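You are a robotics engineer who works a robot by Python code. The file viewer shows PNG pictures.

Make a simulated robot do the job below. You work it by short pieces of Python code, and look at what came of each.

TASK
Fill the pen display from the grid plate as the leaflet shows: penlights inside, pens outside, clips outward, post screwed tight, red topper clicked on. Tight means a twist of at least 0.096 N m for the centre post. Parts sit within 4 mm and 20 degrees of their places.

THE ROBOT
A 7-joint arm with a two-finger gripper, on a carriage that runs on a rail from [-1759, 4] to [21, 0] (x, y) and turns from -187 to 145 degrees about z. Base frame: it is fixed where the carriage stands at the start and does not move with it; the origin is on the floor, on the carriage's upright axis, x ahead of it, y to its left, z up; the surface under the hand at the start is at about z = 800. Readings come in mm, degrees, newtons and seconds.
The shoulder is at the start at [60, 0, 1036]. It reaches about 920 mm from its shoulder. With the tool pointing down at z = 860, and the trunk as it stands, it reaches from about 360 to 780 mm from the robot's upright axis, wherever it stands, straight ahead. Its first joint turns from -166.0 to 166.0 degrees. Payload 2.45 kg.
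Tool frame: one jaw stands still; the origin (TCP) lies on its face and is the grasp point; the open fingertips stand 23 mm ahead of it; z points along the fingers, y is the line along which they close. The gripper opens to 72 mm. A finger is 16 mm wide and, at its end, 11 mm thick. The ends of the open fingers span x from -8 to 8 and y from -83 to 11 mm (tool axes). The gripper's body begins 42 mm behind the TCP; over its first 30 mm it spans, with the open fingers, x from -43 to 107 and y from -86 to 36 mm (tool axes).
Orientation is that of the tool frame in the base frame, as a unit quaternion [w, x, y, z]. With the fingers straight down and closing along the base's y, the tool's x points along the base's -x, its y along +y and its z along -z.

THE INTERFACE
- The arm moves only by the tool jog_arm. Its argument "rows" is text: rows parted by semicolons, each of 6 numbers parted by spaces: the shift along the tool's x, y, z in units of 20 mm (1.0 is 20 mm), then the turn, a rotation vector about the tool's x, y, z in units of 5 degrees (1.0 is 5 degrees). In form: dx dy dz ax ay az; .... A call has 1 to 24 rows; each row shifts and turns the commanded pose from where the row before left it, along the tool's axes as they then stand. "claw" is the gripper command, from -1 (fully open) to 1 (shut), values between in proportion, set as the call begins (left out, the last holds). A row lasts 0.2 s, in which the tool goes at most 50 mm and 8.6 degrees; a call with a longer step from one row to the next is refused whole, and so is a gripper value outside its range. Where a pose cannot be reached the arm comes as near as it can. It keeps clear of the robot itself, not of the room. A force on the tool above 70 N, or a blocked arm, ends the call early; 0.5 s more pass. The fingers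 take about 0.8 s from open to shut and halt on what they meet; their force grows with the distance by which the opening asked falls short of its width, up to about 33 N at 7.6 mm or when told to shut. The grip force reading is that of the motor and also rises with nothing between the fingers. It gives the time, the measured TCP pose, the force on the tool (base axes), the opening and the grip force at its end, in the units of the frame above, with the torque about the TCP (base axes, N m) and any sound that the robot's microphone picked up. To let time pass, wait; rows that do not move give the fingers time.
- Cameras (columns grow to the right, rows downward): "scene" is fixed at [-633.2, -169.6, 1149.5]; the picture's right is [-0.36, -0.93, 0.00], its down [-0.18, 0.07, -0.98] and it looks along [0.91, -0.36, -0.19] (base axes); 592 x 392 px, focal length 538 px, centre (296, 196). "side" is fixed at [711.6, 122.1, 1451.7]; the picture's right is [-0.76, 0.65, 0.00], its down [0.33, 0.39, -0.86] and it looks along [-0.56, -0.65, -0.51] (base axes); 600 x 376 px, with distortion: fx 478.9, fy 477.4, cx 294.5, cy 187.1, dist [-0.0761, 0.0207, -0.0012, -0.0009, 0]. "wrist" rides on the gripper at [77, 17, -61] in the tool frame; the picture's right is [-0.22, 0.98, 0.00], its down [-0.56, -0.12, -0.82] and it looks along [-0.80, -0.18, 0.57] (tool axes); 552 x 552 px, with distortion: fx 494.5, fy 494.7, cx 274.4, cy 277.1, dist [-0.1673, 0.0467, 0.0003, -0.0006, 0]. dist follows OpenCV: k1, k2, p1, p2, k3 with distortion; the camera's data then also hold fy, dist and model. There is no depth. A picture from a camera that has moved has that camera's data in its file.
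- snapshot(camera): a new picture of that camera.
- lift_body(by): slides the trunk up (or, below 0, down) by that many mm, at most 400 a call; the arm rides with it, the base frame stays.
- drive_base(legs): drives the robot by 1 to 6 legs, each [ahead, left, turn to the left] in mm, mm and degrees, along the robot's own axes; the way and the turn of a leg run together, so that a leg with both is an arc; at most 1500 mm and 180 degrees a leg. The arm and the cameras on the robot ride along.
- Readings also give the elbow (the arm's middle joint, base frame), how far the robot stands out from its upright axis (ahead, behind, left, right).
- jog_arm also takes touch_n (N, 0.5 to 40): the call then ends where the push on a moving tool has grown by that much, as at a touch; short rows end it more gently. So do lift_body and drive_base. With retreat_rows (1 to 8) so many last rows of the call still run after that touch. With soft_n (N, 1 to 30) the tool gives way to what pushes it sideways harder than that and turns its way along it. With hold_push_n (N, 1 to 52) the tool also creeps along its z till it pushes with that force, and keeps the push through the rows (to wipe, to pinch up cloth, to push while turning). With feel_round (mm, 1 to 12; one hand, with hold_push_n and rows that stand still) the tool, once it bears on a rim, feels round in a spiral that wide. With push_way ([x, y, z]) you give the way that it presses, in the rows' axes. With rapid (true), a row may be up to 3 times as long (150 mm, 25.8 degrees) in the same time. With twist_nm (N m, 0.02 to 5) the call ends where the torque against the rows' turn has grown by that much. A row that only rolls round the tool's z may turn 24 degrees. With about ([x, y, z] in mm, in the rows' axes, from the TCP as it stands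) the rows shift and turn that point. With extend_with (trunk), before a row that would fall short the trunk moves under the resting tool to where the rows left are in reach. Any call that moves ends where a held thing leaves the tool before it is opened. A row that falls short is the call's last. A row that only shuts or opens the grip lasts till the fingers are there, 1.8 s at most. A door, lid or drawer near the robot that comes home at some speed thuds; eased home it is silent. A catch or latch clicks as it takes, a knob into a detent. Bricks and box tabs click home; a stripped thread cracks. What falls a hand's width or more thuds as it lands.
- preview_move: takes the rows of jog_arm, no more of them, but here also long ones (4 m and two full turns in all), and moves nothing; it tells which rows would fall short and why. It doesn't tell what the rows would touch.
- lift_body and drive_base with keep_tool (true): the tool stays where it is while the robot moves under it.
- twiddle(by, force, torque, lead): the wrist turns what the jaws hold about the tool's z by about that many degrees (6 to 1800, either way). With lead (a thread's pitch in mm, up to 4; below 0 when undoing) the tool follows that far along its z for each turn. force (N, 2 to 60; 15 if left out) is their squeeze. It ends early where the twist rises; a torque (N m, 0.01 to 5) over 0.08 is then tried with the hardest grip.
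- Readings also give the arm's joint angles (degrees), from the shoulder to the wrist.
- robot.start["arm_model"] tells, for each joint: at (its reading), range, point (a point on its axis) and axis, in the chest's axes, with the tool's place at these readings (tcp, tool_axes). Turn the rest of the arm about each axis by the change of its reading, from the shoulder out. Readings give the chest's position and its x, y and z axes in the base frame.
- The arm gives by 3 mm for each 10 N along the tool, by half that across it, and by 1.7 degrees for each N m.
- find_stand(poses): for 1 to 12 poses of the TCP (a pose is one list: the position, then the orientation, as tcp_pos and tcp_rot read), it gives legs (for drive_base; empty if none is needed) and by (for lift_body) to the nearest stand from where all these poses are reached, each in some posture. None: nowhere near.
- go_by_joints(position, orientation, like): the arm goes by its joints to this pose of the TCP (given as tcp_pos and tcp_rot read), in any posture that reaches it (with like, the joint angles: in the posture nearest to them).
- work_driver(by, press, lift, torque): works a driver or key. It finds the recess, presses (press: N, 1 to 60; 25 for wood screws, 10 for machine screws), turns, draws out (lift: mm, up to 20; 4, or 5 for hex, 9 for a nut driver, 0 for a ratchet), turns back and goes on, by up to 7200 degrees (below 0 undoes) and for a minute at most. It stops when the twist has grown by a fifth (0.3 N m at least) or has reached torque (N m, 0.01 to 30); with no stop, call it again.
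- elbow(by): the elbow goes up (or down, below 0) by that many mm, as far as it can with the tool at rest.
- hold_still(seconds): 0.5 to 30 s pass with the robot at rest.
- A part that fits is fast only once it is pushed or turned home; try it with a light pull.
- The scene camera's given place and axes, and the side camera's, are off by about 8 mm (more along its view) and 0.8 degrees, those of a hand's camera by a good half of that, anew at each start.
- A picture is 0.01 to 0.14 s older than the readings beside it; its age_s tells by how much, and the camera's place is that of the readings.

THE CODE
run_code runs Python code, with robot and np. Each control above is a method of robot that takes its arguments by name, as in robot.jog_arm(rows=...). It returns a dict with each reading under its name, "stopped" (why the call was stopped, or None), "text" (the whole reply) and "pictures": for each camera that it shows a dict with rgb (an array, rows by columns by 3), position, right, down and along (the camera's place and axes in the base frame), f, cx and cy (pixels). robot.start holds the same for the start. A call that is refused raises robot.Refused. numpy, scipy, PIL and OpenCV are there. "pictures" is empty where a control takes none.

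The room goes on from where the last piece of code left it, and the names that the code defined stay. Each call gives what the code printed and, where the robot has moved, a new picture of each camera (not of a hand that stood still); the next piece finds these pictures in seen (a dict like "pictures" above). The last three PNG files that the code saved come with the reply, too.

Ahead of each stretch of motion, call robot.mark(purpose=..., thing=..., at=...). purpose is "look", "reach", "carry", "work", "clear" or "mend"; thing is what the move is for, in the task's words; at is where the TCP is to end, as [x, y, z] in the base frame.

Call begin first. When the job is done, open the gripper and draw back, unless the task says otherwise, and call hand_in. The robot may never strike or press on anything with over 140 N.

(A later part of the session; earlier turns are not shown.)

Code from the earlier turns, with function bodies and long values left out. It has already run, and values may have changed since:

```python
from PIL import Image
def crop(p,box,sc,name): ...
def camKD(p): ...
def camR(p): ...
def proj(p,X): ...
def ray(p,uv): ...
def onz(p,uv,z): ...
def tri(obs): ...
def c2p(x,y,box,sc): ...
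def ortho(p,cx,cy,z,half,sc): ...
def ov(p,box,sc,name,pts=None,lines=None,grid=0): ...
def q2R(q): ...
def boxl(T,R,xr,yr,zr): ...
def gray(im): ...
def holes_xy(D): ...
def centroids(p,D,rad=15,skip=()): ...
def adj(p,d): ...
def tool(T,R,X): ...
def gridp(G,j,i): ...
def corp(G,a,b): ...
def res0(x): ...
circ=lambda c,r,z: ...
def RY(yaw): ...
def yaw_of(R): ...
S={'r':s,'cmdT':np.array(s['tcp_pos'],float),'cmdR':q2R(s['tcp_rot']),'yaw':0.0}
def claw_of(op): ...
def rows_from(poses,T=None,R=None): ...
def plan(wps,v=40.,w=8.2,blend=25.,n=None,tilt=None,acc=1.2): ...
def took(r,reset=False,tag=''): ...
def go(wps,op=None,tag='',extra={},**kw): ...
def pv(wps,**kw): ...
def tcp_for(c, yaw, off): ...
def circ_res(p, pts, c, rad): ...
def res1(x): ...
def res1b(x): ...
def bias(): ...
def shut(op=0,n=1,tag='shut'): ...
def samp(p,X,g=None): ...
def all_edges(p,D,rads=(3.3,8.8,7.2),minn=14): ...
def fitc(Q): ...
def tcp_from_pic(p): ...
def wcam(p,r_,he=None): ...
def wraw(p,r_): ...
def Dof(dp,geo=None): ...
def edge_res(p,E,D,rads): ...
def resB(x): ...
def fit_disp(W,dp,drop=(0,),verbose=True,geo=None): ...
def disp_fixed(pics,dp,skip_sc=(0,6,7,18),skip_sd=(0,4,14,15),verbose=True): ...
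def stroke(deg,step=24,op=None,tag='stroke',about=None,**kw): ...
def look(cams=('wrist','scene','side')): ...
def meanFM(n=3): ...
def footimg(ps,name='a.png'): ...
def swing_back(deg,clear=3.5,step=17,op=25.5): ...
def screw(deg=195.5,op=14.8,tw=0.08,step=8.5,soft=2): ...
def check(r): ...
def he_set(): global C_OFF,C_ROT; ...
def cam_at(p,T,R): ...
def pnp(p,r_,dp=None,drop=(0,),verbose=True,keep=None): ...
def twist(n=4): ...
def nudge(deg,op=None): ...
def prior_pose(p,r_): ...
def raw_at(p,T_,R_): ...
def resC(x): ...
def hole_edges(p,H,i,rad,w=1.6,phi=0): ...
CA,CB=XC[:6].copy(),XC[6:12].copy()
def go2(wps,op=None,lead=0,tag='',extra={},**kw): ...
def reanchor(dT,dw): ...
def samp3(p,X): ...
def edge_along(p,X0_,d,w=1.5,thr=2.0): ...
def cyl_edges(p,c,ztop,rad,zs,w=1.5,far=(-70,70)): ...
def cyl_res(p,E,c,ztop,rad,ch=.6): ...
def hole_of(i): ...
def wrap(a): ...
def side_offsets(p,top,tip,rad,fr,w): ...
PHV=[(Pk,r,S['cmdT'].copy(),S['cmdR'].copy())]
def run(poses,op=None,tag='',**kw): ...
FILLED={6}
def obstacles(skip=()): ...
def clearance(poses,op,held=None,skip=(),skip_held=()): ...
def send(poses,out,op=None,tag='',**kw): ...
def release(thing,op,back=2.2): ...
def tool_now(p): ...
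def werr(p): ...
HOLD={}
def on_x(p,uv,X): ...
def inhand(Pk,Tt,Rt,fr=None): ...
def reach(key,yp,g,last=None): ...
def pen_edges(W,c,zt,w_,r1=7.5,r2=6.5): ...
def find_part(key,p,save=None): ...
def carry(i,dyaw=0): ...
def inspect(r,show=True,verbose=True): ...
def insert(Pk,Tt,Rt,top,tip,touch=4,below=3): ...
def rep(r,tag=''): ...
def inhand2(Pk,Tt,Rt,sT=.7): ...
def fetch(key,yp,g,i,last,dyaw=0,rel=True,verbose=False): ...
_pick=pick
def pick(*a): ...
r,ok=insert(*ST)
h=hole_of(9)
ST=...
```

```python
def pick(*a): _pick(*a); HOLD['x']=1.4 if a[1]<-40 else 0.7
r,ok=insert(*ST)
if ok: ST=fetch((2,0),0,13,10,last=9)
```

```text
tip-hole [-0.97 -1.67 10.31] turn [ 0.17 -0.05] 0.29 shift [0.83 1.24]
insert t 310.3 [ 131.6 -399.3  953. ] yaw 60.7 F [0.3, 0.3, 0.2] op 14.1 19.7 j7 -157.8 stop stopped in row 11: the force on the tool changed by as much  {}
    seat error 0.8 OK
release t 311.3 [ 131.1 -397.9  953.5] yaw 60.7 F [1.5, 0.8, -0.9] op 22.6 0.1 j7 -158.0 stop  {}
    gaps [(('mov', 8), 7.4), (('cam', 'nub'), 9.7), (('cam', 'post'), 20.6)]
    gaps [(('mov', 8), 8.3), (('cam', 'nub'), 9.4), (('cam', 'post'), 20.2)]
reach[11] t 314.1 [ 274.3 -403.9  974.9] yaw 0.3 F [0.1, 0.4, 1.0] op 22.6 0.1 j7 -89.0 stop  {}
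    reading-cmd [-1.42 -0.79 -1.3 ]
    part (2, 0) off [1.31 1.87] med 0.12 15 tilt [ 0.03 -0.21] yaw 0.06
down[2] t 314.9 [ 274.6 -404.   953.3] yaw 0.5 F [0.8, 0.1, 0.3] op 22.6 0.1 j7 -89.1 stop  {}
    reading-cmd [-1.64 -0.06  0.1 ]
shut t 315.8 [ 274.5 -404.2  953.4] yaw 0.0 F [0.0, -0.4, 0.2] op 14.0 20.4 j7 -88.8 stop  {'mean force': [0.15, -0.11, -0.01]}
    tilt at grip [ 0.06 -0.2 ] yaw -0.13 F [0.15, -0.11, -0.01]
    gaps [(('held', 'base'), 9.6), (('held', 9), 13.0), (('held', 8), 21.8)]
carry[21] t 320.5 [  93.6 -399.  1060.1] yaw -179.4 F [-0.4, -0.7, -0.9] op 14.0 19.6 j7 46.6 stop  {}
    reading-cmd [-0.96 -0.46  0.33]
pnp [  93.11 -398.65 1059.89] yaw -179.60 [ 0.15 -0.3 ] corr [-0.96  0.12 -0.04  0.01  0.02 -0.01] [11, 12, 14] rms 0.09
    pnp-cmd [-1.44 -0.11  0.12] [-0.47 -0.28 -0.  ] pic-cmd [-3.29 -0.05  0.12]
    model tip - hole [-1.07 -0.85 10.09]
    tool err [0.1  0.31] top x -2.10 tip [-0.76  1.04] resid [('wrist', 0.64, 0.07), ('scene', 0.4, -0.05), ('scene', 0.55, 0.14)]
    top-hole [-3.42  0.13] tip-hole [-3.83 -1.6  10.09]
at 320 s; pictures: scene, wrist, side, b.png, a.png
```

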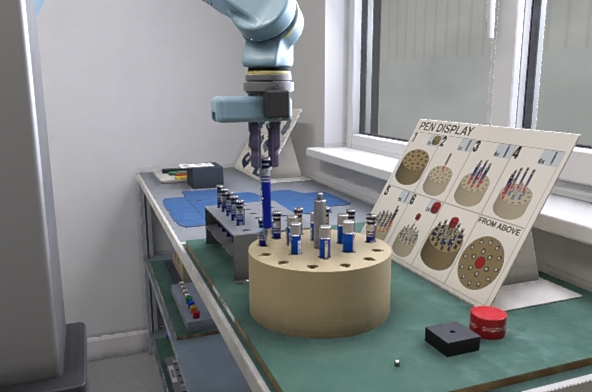

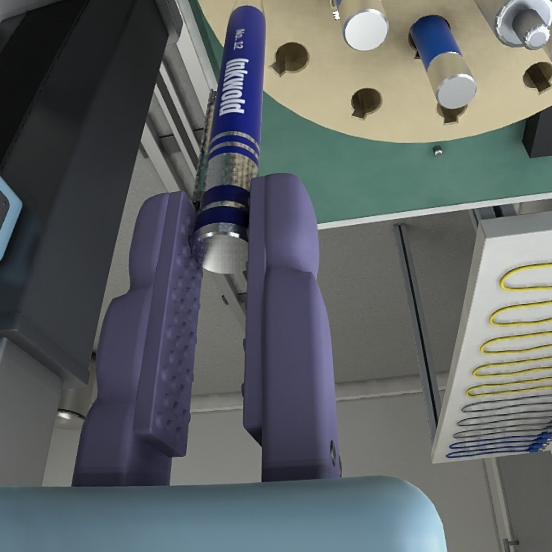

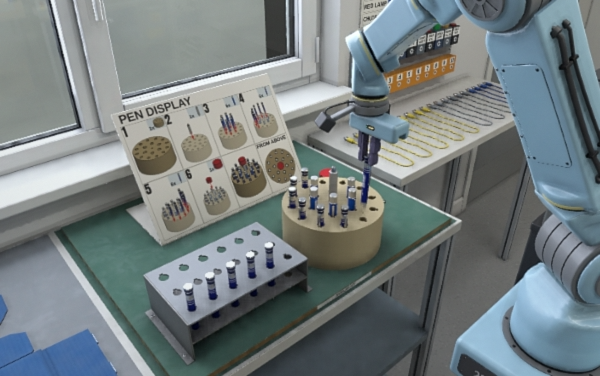

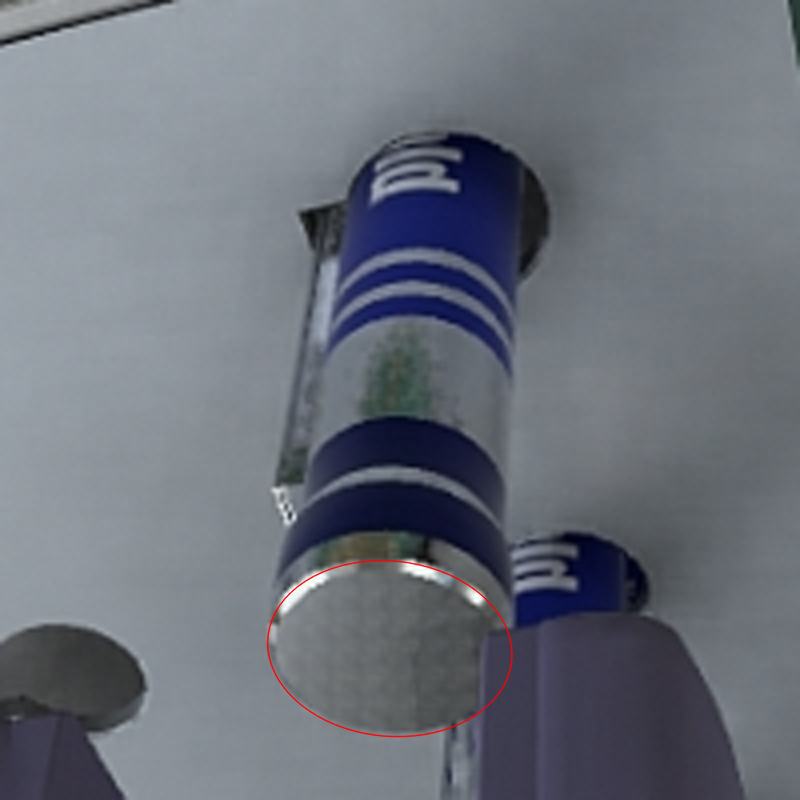

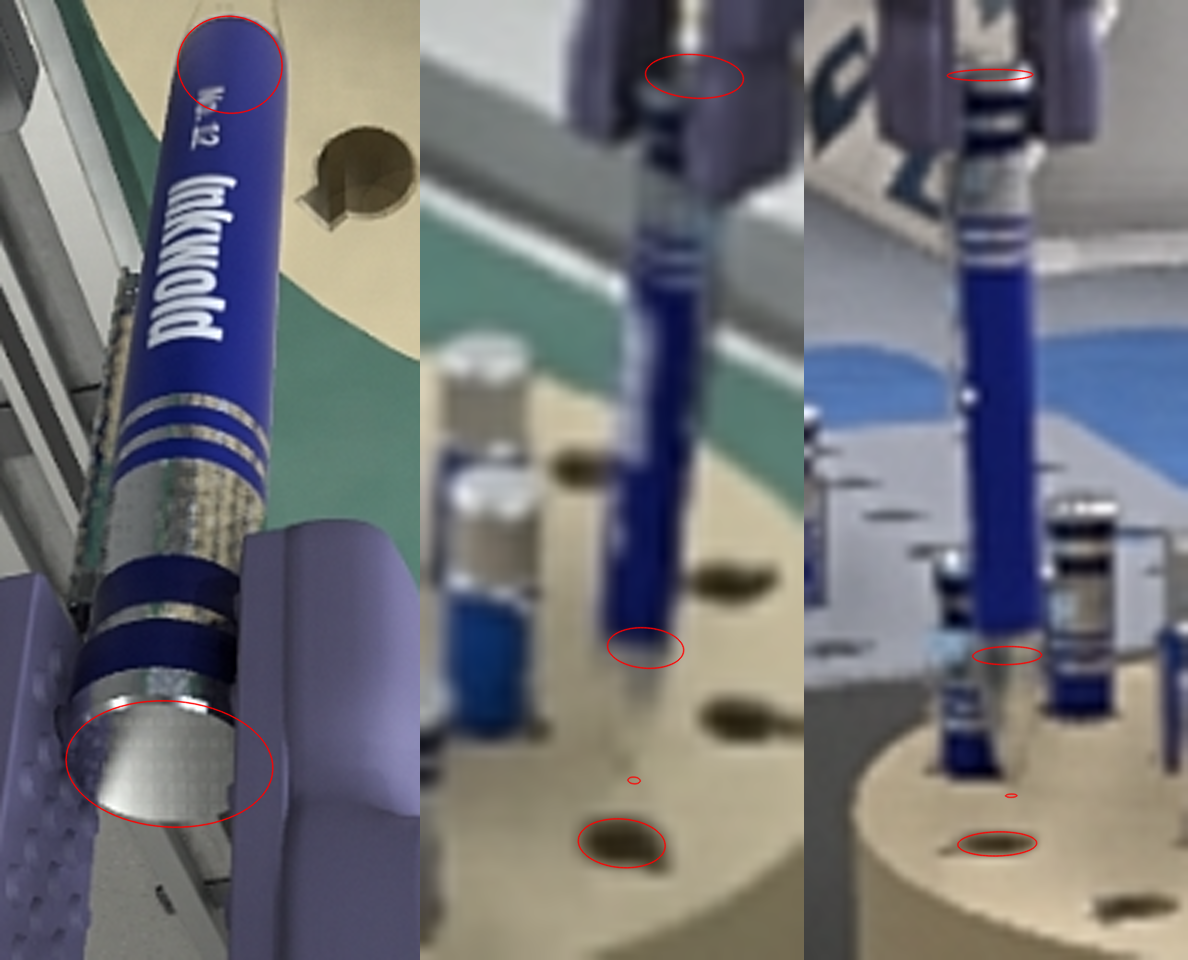

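```python
Pk=ST[0]; Tt,Rt=pnp(Pk['wrist'],dict(tcp_pos=(np.array(PHV[-1][1]['tcp_pos'])+S['cmdT'])/2),drop=(0,HOLD['i'],*FILLED))
fr=np.arange(.2,.8,.05)
top=Tt+Rt@[0,-6.9,10]; tip=Tt+Rt@[0,-6.9+2,142]
for nm,p,w_ in(('wrist',cam_at(Pk['wrist'],Tt,Rt),2.0),('side',adj(Pk['side'],CB),3),('scene',adj(Pk['scene'],CA),3)):
    o=side_offsets(p,top,tip,6.5,fr,w_); print('   ',nm,o[:,0],'\n         ',o[:,1])
h=hole_of(HOLD['i']); print(top-h,tip-h)
def show(Pk,Tt,Rt,top,tip):
    h=hole_of(HOLD['i']); ax=lambda f_:top+(tip-top)*f_
    L=[circ(tip,1,tip[2]),circ(h,7.2,h[2]),circ(top,7.5,top[2]),circ(ax(.78),6.1,ax(.78)[2]),circ(ax(.4),6.5,ax(.4)[2])]
    ims=[ov(cam_at(Pk['wrist'],Tt,Rt),(170,0,310,320),3,'a.png',lines=L)]
    for p,hh in((adj(Pk['side'],CB),80),(adj(Pk['scene'],CA),120)):
        u=proj(p,h)[0].round().astype(int); ims.append(ov(p,(u[0]-hh//5,u[1]+hh//8-hh,u[0]+hh//5,u[1]+hh//8),960//hh,'a.png',lines=L))
    Image.fromarray(np.hstack(ims)).save('a.png')
show(Pk,Tt,Rt,top,tip)
```

```text
pnp [  93.11 -398.65 1059.89] yaw -179.60 [ 0.15 -0.3 ] corr [-0.96  0.12 -0.04  0.01  0.02 -0.01] [11, 12, 14] rms 0.09
    wrist [-0.15 -1.3  -0.3  -0.3  -0.35  0.6   0.15  0.15  0.2   0.2   0.2   0.1  -0.4 ] 
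          [-0.6  -1.2   0.9   1.85 -2.   -0.    1.55 -1.55 -0.15 -0.15 -0.15 -0.25 -0.7 ]
    side [-0.7  -1.05 -1.25 -0.25 -0.7  -2.95 -2.95  1.7  -0.45  0.35 -0.3  -0.7  -0.8 ] 
          [ 1.15  1.5  -1.9   2.25 -0.4   1.55  0.25  0.55 -0.45  0.05 -0.65 -0.65 -0.15]
    scene [ 0.5   0.55  0.3  -0.45 -0.35 -1.65  0.2  -0.05 -0.2  -0.4  -0.15  1.15  1.8 ] 
          [-1.7   0.25 -0.8  -0.5  -0.3  -0.45 -0.65 -0.6  -1.1  -0.9  -0.55  1.25 -1.15]
[ -2.11  -0.17 142.09] [-1.76 -2.86 10.1 ]
at 320 s; pictures: a.png
```

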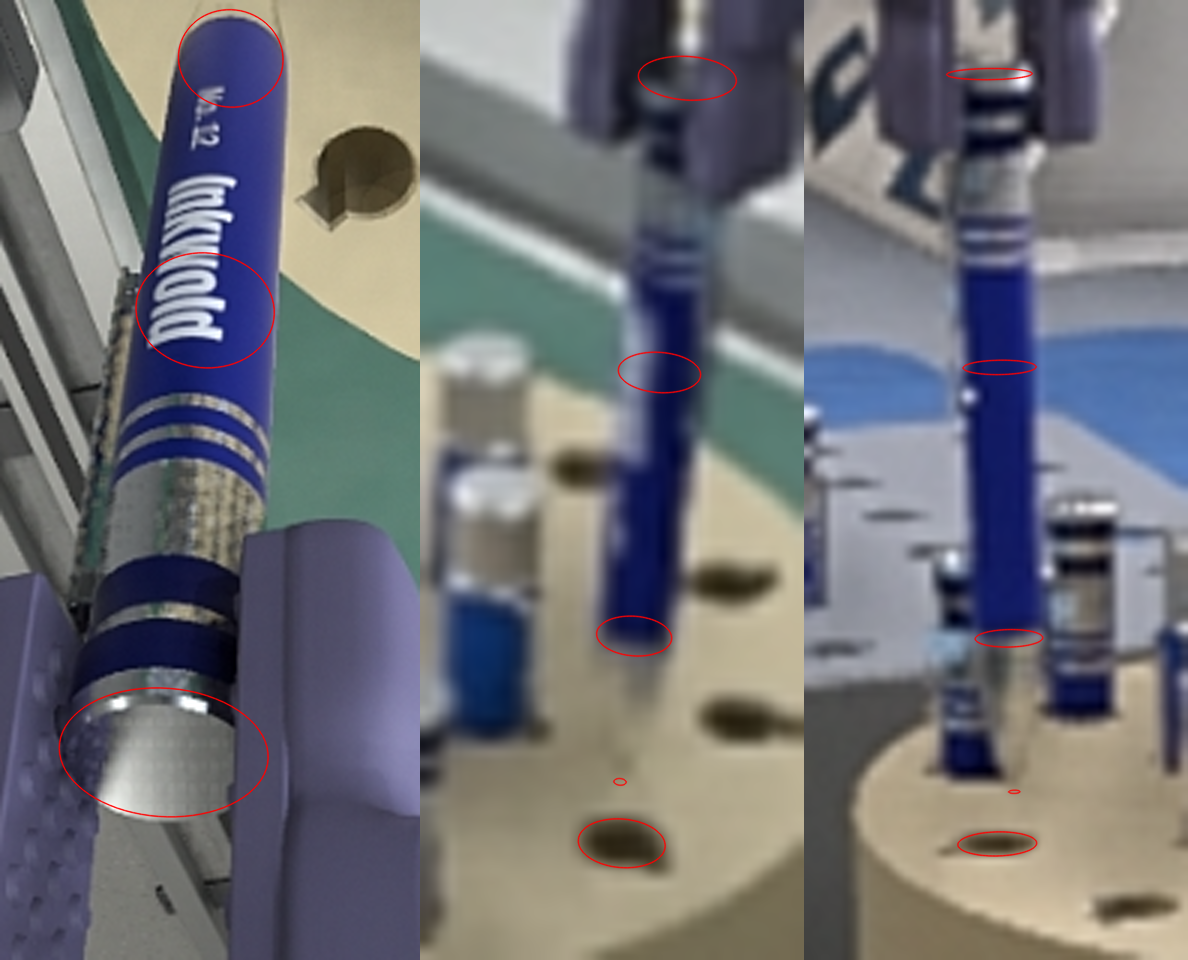

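```python
top=Tt+Rt@[-.5,-6.9,9.8]; tip=Tt+Rt@[-.9,-6.9+1.75,142]
r,ok=insert(Pk,Tt,Rt,top,tip)
Pi=look(); ov(Pi['wrist'],(130,40,330,320),3.5,'c.png')
reanchor([-1.1,-.3,0],[0,0,0])
if ok: ST=fetch((2,1),-66,22,11,last=10,verbose=True)
```

```text
tip-hole [-2.66 -2.62 10.1 ] turn [ 1.06 -0.02] -0.12 shift [ 2.6  -0.01]
insert t 325.6 [  96.8 -400.2  961.8] yaw -179.3 F [-0.3, 0.0, 0.3] op 14.0 19.3 j7 39.2 stop stopped in row 11: the force on the tool changed by as much  {}
    seat error 0.6 OK
release t 326.5 [  96.8 -403.6  962.8] yaw -179.3 F [-0.5, 0.4, 0.1] op 22.9 0.0 j7 39.3 stop  {}
    gaps [(('fix', 2), 11.2), (('fix', (2, 2)), 12.7), (('fix', 9), 23.6)]
reach[12] t 329.4 [ 324.8 -411.   975.7] yaw -65.6 F [-0.5, 0.4, 1.3] op 22.9 0.1 j7 -21.3 stop  {}
    reading-cmd [ 0.06 -2.02 -0.5 ]
    part (2, 1) off [0.19 0.91] med 0.09 15 tilt [-0.1 -0.1] yaw -65.75
down[4] t 330.4 [ 322.8 -411.5  944.3] yaw -65.7 F [1.1, -0.2, -0.1] op 22.9 0.0 j7 -21.5 stop  {}
    reading-cmd [ 0.15 -1.92  0.1 ]
shut t 331.4 [ 322.6 -411.5  944.2] yaw -65.7 F [0.3, 0.2, 0.2] op 14.0 19.8 j7 -21.5 stop  {'mean force': [-0.22, 0.01, -0.11]}
    tilt at grip [-0.03 -0.14] yaw -65.90 F [-0.22, 0.01, -0.11]
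    gaps [(('held', 'base'), 9.5), (('fix', (2, 2)), 9.8), (('held', 9), 13.0)]
carry[19] t 335.7 [  46.2 -409.3 1051. ] yaw 144.6 F [0.5, 0.8, 0.3] op 14.0 19.6 j7 71.4 stop  {}
    reading-cmd [-1.06 -1.07  0.23]
pnp: no holes
    pnp-cmd [-0.53 -0.54  0.11] [-0.24 -0.31  0.09] pic-cmd [-1.48 -0.97 -1.3 ]
    model tip - hole [-0.01 -0.77 10.13]
    wrist [-2.25  0.15  0.25  0.3   0.25  0.4   2.5   2.5   0.55  0.15 -0.  ] 
          [-2.2   0.7   0.8   0.8   0.6   0.35  0.75  0.65  0.45 -0.1  -0.15]
    side [ 1.7   1.6  -1.05 -1.45  2.    1.55  1.25  1.3   1.9   1.5   1.05] 
          [-1.45  1.   -2.   -1.7  -1.35 -2.4  -2.05 -1.85 -2.3  -2.55 -2.1 ]
    scene [-3.   -3.   -3.   -3.   -0.95 -1.7  -1.45 -1.5  -1.45 -1.45 -1.15] 
          [-0.4  -0.4  -0.25  0.1   0.4   0.6   0.5   0.55  0.2   1.1   2.1 ]
    tool err [ 0.04 -0.52] top x 0.99 tip [0.33 0.18] resid [('side', 0.59, 0.02), ('scene', 0.61, -0.07)]
    top-hole [ 0.31 -1.63] tip-hole [ 1.01 -2.21 10.13]
at 336 s; pictures: scene, wrist, side, c.png, b.png, a.png
```

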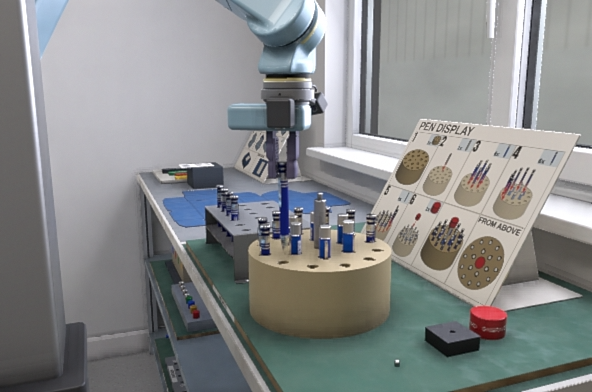

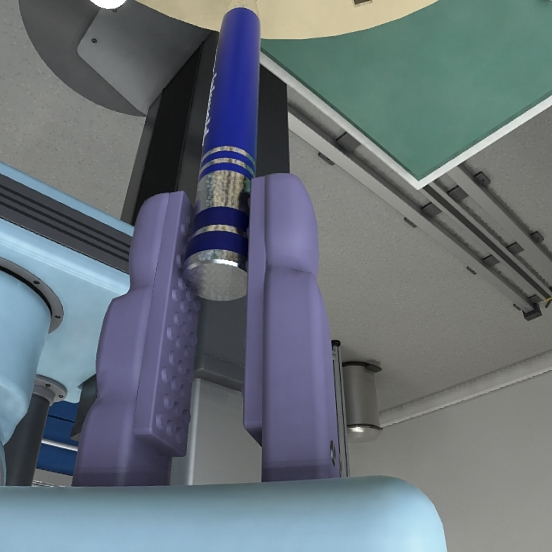

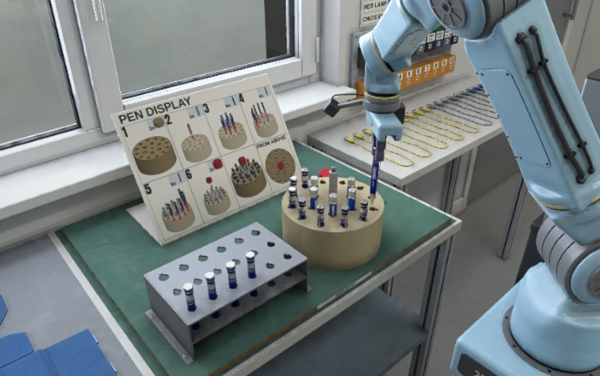

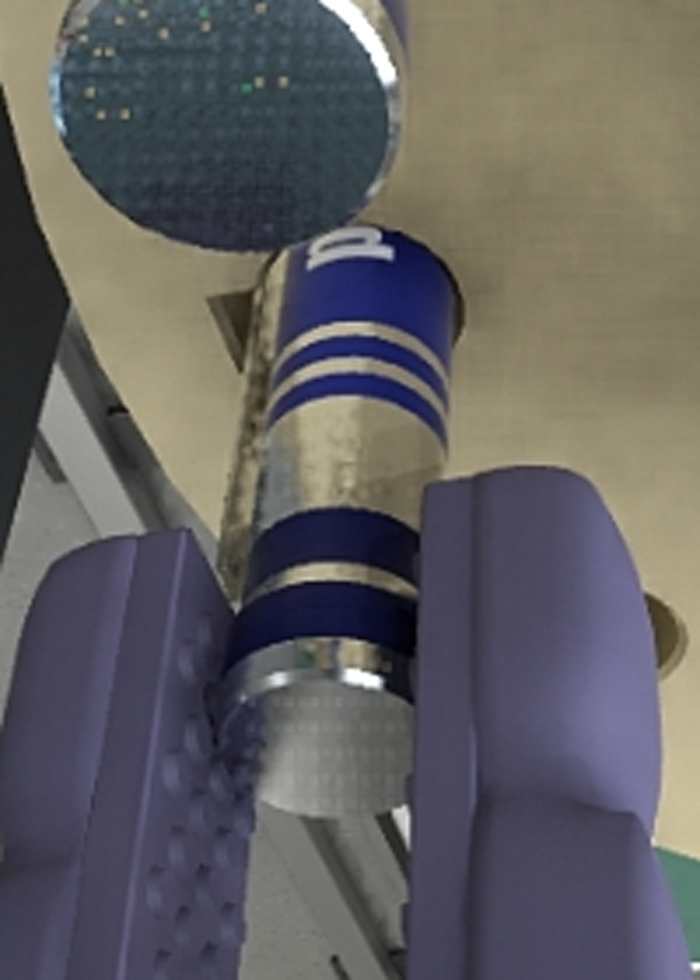

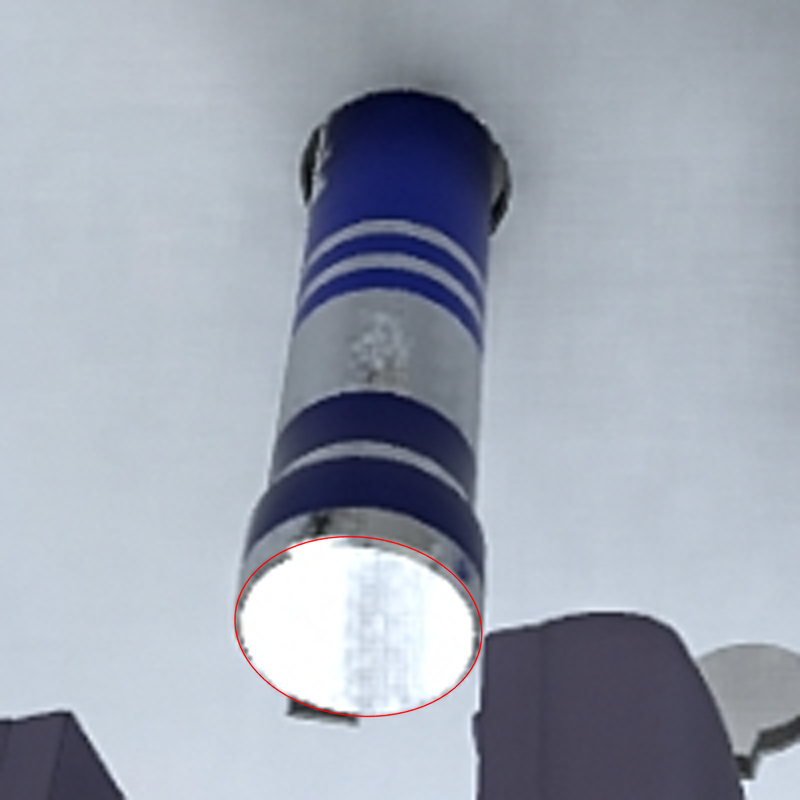

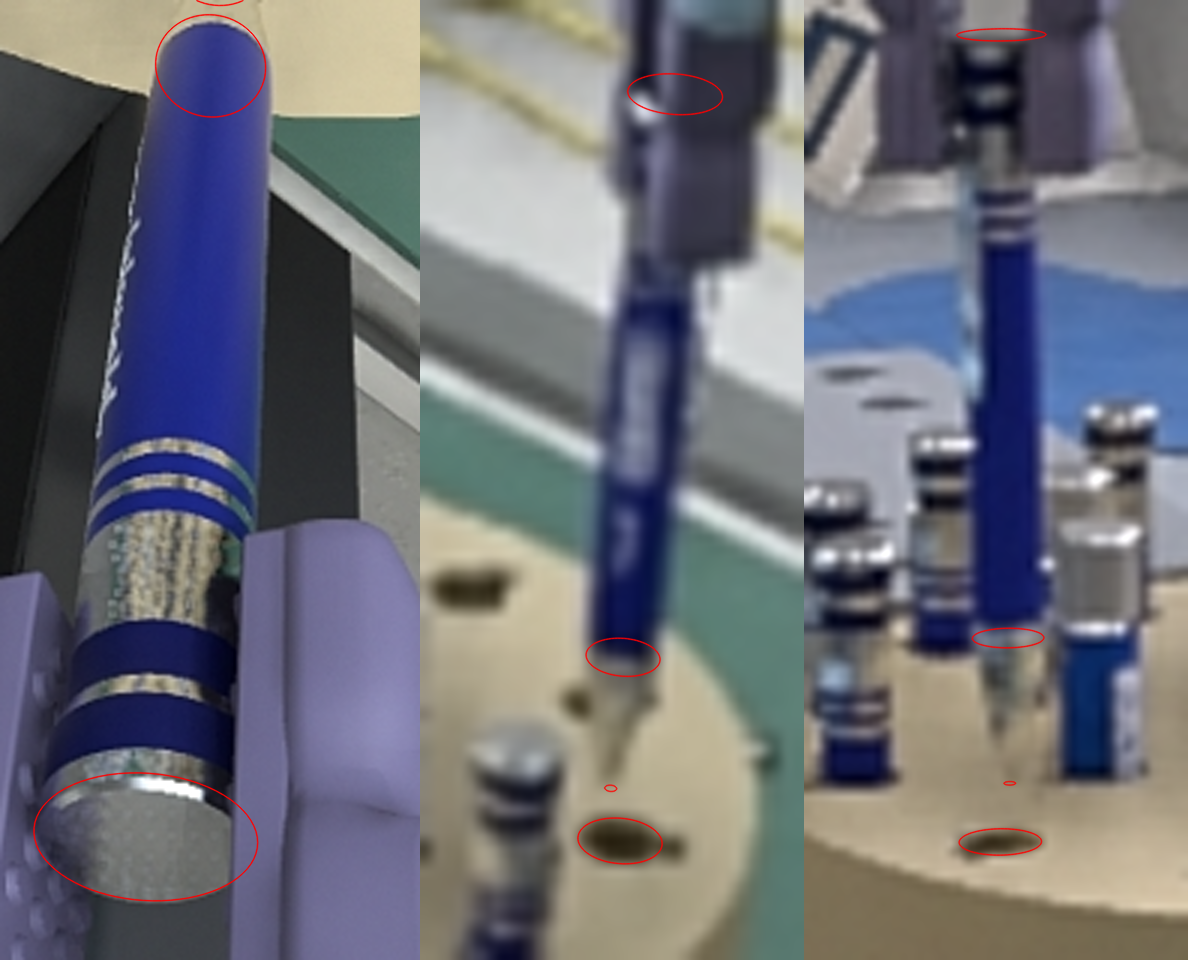

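```python
r,ok=insert(*ST)
reanchor([-.2,-1.0,0],[0,0,0])
if ok: ST=fetch((2,2),-90,22,12,last=11)
```

```text
tip-hole [ 1.01 -2.21 10.13] turn [0.25 0.3 ] 0.01 shift [-0.31  1.62]
insert t 340.7 [  47.5 -407.5  953.8] yaw 144.7 F [-0.1, -0.2, 0.6] op 14.0 19.7 j7 64.2 stop stopped in row 11: the force on the tool changed by as much  {}
    seat error 1.6 OK
release t 341.6 [  45.8 -408.7  953.8] yaw 144.7 F [0.4, 0.4, -0.2] op 22.6 0.1 j7 64.2 stop  {}
    gaps [(('cam', 'nub'), 9.9), (('mov', 10), 13.5), (('fix', (2, 3)), 13.5)]
reach[13] t 344.7 [ 364.5 -413.4  974.9] yaw -89.5 F [0.1, -0.1, -0.6] op 22.6 0.1 j7 4.8 stop  {}
    reading-cmd [-1.07 -0.39 -1.3 ]
    part (2, 2) off [-0.22 -0.12] med 0.10 15 tilt [ 0.21 -0.09] yaw -89.83
down[4] t 345.8 [ 363.1 -412.9  945.1] yaw -89.7 F [-0.2, -0.4, 0.2] op 22.6 0.0 j7 4.7 stop  {}
    reading-cmd [0.45 0.16 0.9 ]
shut t 347.0 [ 363.  -412.9  945.4] yaw -89.7 F [0.1, -0.4, 1.1] op 13.8 19.6 j7 4.7 stop  {'mean force': [0.17, -0.02, 0.17]}
    tilt at grip [ 0.12 -0.05] yaw -89.89 F [0.17, -0.02, 0.17]
    gaps [(('held', 'base'), 9.5), (('fix', (2, 3)), 12.0), (('held', 2), 13.0)]
carry[16] t 350.6 [  17.8 -439.9 1050. ] yaw 150.6 F [0.2, 0.5, -1.4] op 13.8 19.9 j7 64.8 stop  {}
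    reading-cmd [ 1.17  0.45 -0.77]
pnp: no holes
    pnp-cmd [ 0.58  0.23 -0.39] [-0.54 -0.08 -0.09] pic-cmd [ 0.13  0.16 -2.27]
    model tip - hole [ 0.41 -0.72  9.57]
    tool err [0. 0.] top x 0.29 tip [ 0.09 -0.11] resid [('wrist', 0.57, 0.05)]
    top-hole [0.84 0.07] tip-hole [ 0.8  -0.81  9.57]
at 351 s; pictures: scene, wrist, side, b.png, a.png
```

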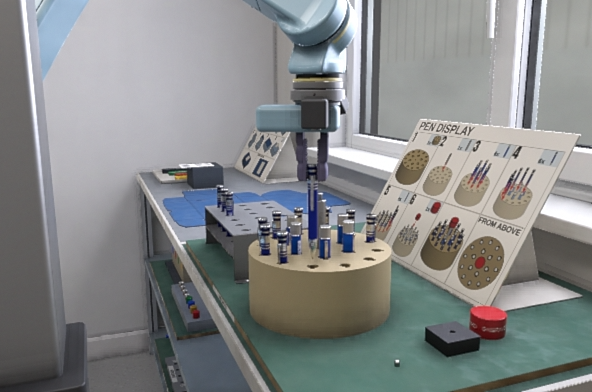

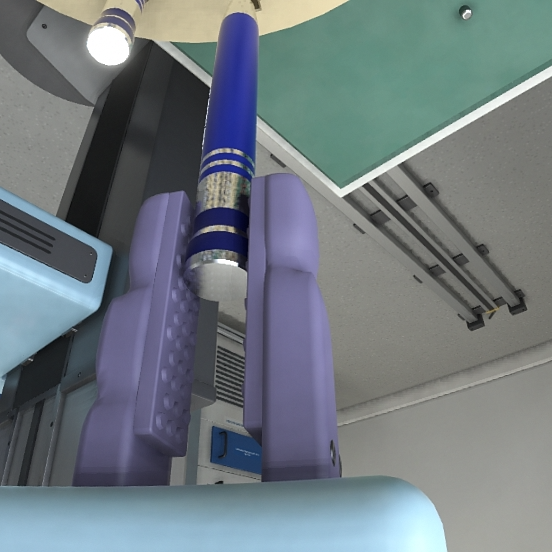

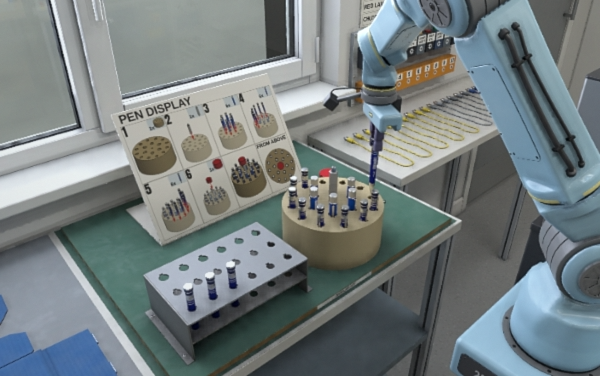

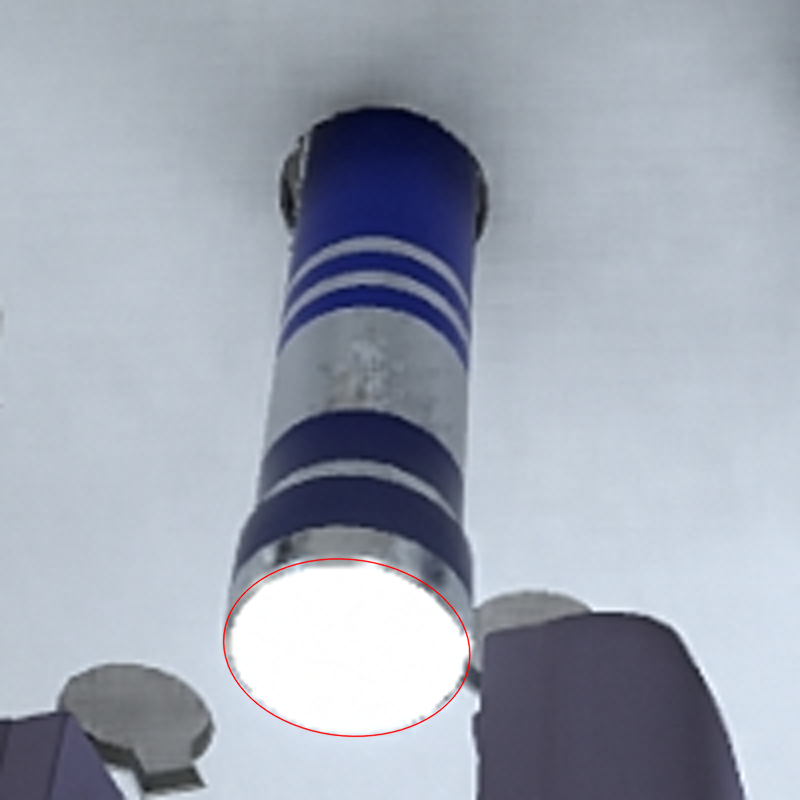

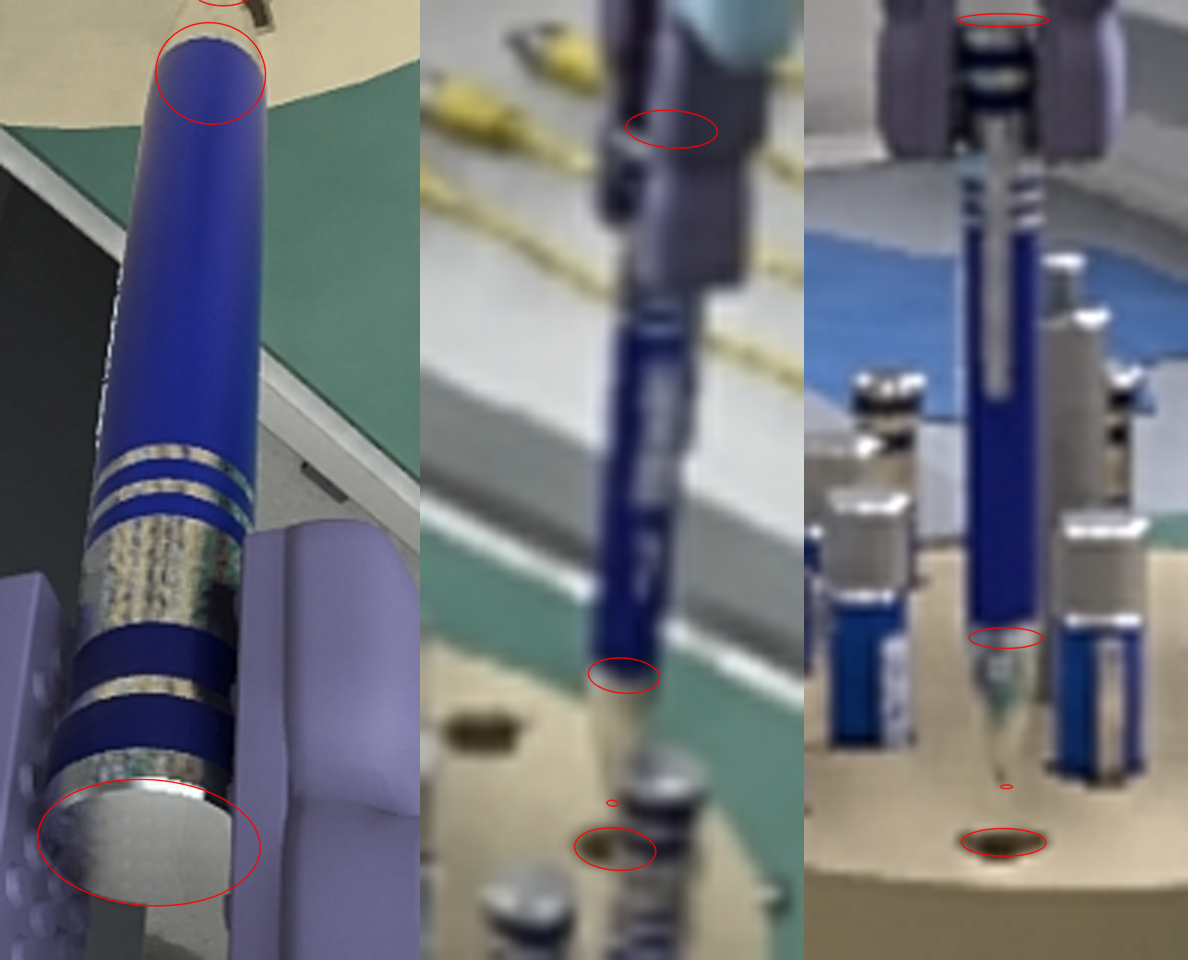

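```python
Pk,Tt,Rt,top,tip=ST
r,ok=insert(Pk,Tt,Rt,top+[.1,.3,0],tip+[.2,.55,0])
if ok: ST=fetch((2,3),-90,22,13,last=12)
```

```text
tip-hole [ 1.   -0.26  9.57] turn [0.27 0.02] 0.19 shift [-0.92 -0.39]
insert t 355.6 [  16.2 -440.5  952.1] yaw 150.5 F [0.9, -0.4, 0.6] op 13.8 19.6 j7 58.7 stop stopped in row 11: the force on the tool changed by as much  {}
    seat error -0.1 OK
release t 356.5 [  15.5 -444.2  953.2] yaw 150.5 F [-0.5, 0.2, 0.9] op 22.6 0.0 j7 58.8 stop  {}
    gaps [(('mov', 11), 7.4), (('cam', 'nub'), 8.7), (('fix', (2, 4)), 13.5)]
    gaps [(('mov', 11), 8.4), (('cam', 'nub'), 8.8), (('fix', (2, 4)), 13.5)]
reach[14] t 359.8 [ 406.3 -413.3  977.4] yaw -89.8 F [-0.5, 0.3, 0.6] op 22.6 0.1 j7 9.8 stop  {}
    reading-cmd [ 0.75 -0.29  1.2 ]
    part (2, 3) off [-1.06  0.39] med 0.05 15 tilt [ 0.28 -0.2 ] yaw -90.04
down[4] t 361.1 [ 401.8 -412.6  944.5] yaw -89.8 F [0.7, -0.1, -1.4] op 22.6 0.0 j7 9.8 stop  {}
    reading-cmd [0.01 0.25 0.3 ]
shut t 362.1 [ 401.8 -412.7  944.5] yaw -89.8 F [-0.3, -0.5, -0.1] op 14.1 20.1 j7 9.8 stop  {'mean force': [0.17, 0.17, -0.06]}
    tilt at grip [ 0.1  -0.13] yaw -90.06 F [0.17, 0.17, -0.06]
    gaps [(('held', 'post'), -3.0), (('held', 'nub'), 2.0), (('held', 'base'), 9.5)]
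    gaps [(('held', 'post'), -2.0), (('held', 'nub'), 2.1), (('held', 'base'), 9.5)]
    gaps [(('held', 'nub'), 2.9), (('held', 'base'), 9.5), (('fix', (2, 4)), 12.9)]
    gaps [(('held', 'base'), 9.5), (('fix', (2, 4)), 12.9), (('held', 'nub'), 15.2)]
carry[19] t 366.3 [   9.9 -484.  1050.2] yaw -179.7 F [0.4, 0.3, -0.7] op 14.1 19.3 j7 39.0 stop  {}
    reading-cmd [ 1.17  0.91 -0.57]
pnp: no holes
    pnp-cmd [ 0.59  0.45 -0.29] [-0.34  0.19 -0.17] pic-cmd [ 1.21  1.09 -1.12]
    model tip - hole [-0.25  0.02  9.69]
    tool err [0. 0.] top x -0.13 tip [-0.15  0.19] resid [('wrist', 0.41, -0.07), ('wrist', 0.6, 0.05)]
    top-hole [0.47 0.45] tip-hole [-0.53 -0.17  9.69]
at 366 s; pictures: scene, wrist, side, b.png, a.png
```

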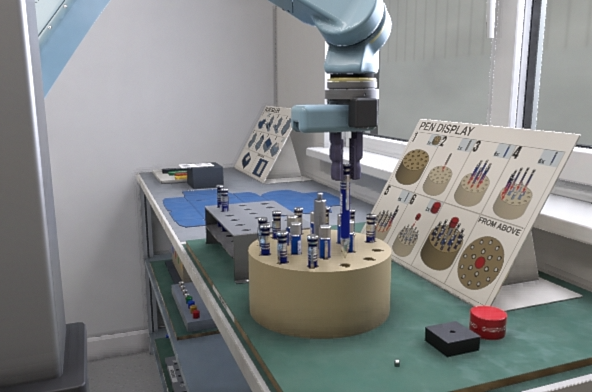

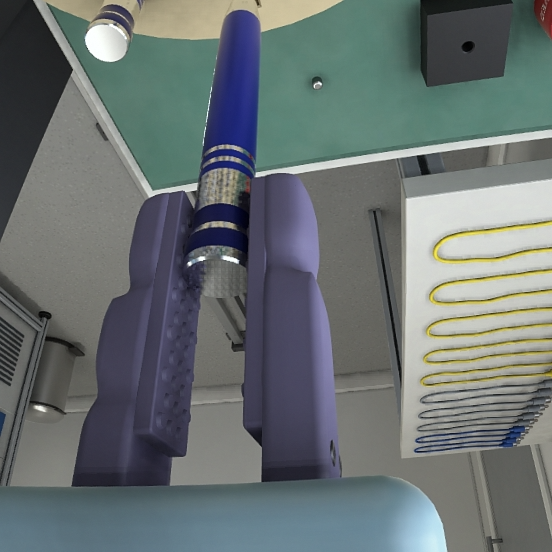

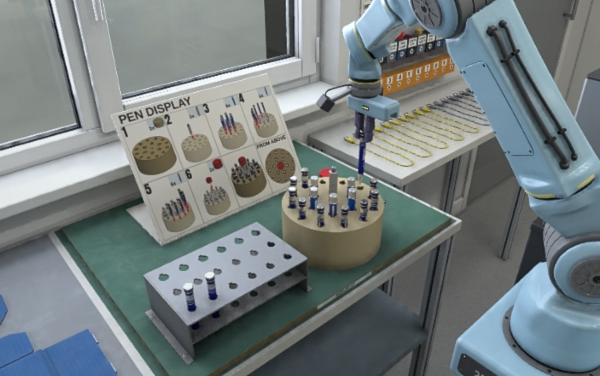

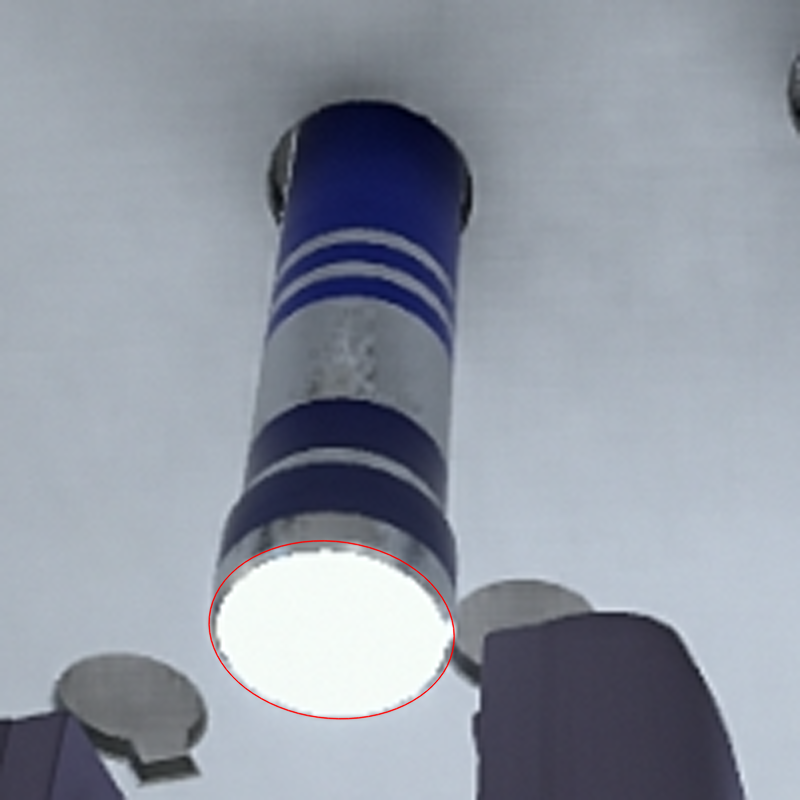

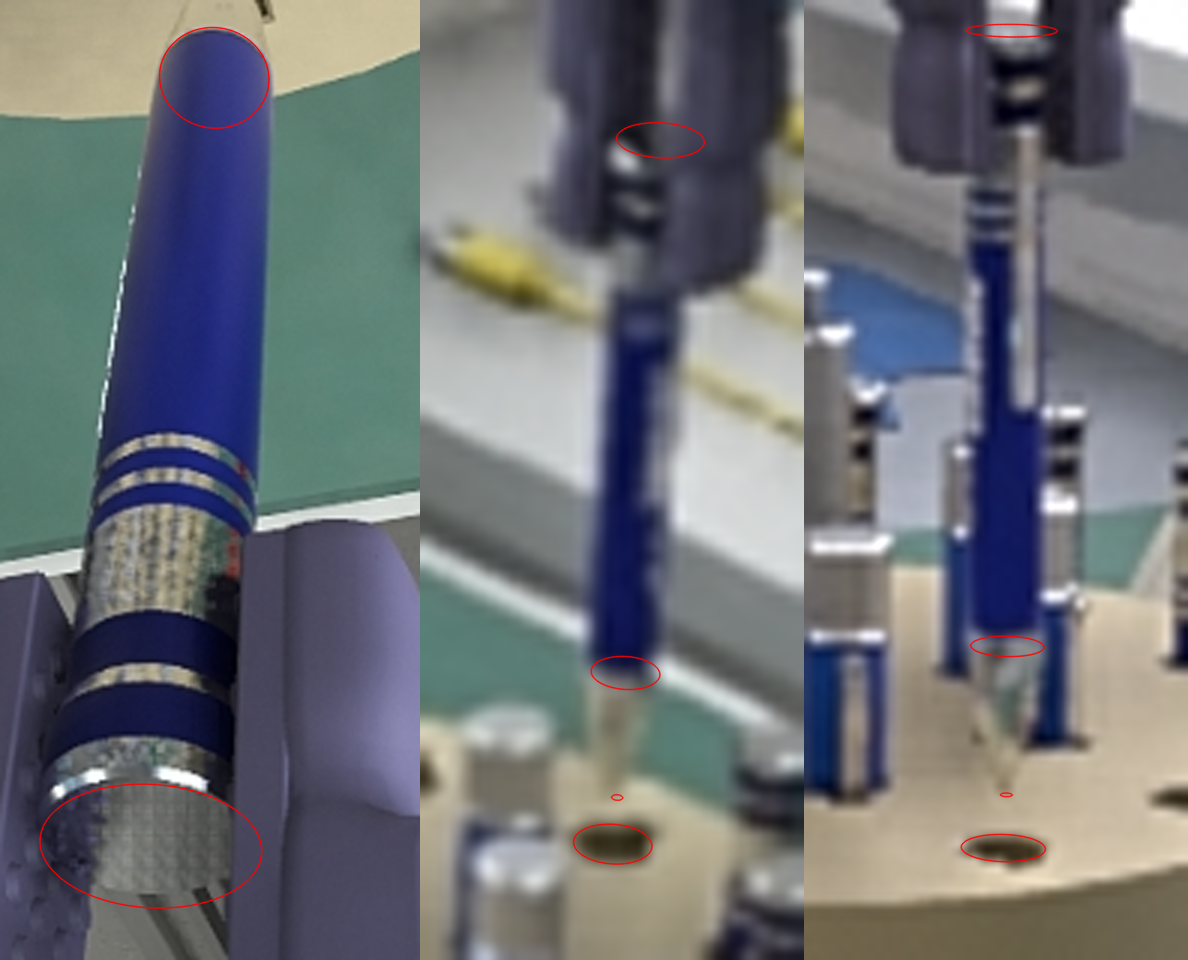

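```python
Pk,Tt,Rt,top,tip=ST
r,ok=insert(Pk,Tt,Rt,top+[.8,0,0],tip+[.5,0,0])
if ok: ST=fetch((2,4),-90,22,14,last=13)
```

```text
tip-hole [-0.03 -0.17  9.69] turn [ 0.27 -0.56] 0.12 shift [-1.26 -0.45]
insert t 371.4 [   8.4 -485.8  952.1] yaw -179.5 F [0.9, 0.3, 0.1] op 14.1 20.2 j7 35.4 stop stopped in row 11: the force on the tool changed by as much  {}
    seat error -0.1 OK
release t 372.3 [   8.3 -488.4  955.3] yaw -179.5 F [0.0, -0.2, -0.2] op 22.8 0.1 j7 35.5 stop  {}
    gaps [(('fix', 'nub'), -4.0), (('fix', 'post'), -3.0), (('mov', 12), 7.9)]
    gaps [(('fix', 'nub'), -1.9), (('mov', 12), 8.7), (('fix', 'post'), 9.1)]
    gaps [(('mov', 12), 8.9), (('cam', 'nub'), 9.9), (('fix', 'nub'), 11.7)]
reach[16] t 376.0 [ 447.  -412.7  978.2] yaw -89.7 F [0.4, -0.1, 0.5] op 22.8 0.0 j7 12.2 stop  {}
    reading-cmd [1.47 0.31 2.  ]
    part (2, 4) off [-0.72  0.47] med 0.05 15 tilt [ 0.26 -0.08] yaw -89.93
down[4] t 377.2 [ 442.1 -410.9  945.4] yaw -89.8 F [0.6, -0.8, -0.5] op 22.8 0.1 j7 12.6 stop  {}
    reading-cmd [-0.01  1.92  1.2 ]
shut t 378.3 [ 442.1 -410.9  945.5] yaw -89.8 F [-0.4, -0.2, 0.4] op 14.0 19.4 j7 12.6 stop  {'mean force': [-0.08, -0.09, 0.15]}
    tilt at grip [ 0.16 -0.08] yaw -89.94 F [-0.08, -0.09, 0.15]
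    gaps [(('held', 'post'), 4.3), (('held', 'nub'), 9.4), (('held', 'base'), 9.7)]
    gaps [(('held', 'post'), 4.5), (('held', 'nub'), 9.5), (('held', 'base'), 9.7)]
    gaps [(('held', 'base'), 9.7), (('held', 'nub'), 9.8), (('fix', (2, 5)), 12.5)]
carry[19] t 382.5 [  25.  -527.3 1050. ] yaw -149.5 F [0.6, 0.3, -1.0] op 14.0 19.3 j7 13.9 stop  {}
    reading-cmd [ 0.84  0.15 -0.77]
pnp: no holes
    pnp-cmd [ 0.42  0.07 -0.39] [-0.27 -0.32 -0.08] pic-cmd [ 0.29  0.53 -1.  ]
    model tip - hole [ 0.77 -0.25  9.59]
    tool err [-0.34  0.36] top x -0.23 tip [-0.02 -0.39] resid [('wrist', 0.44, 0.09), ('wrist', 0.57, -0.05), ('side', 0.45, 0.27), ('side', 0.57, -0.27)]
    top-hole [-0.11  0.32] tip-hole [0.01 0.32 9.59]
at 383 s; pictures: scene, wrist, side, b.png, a.png
```

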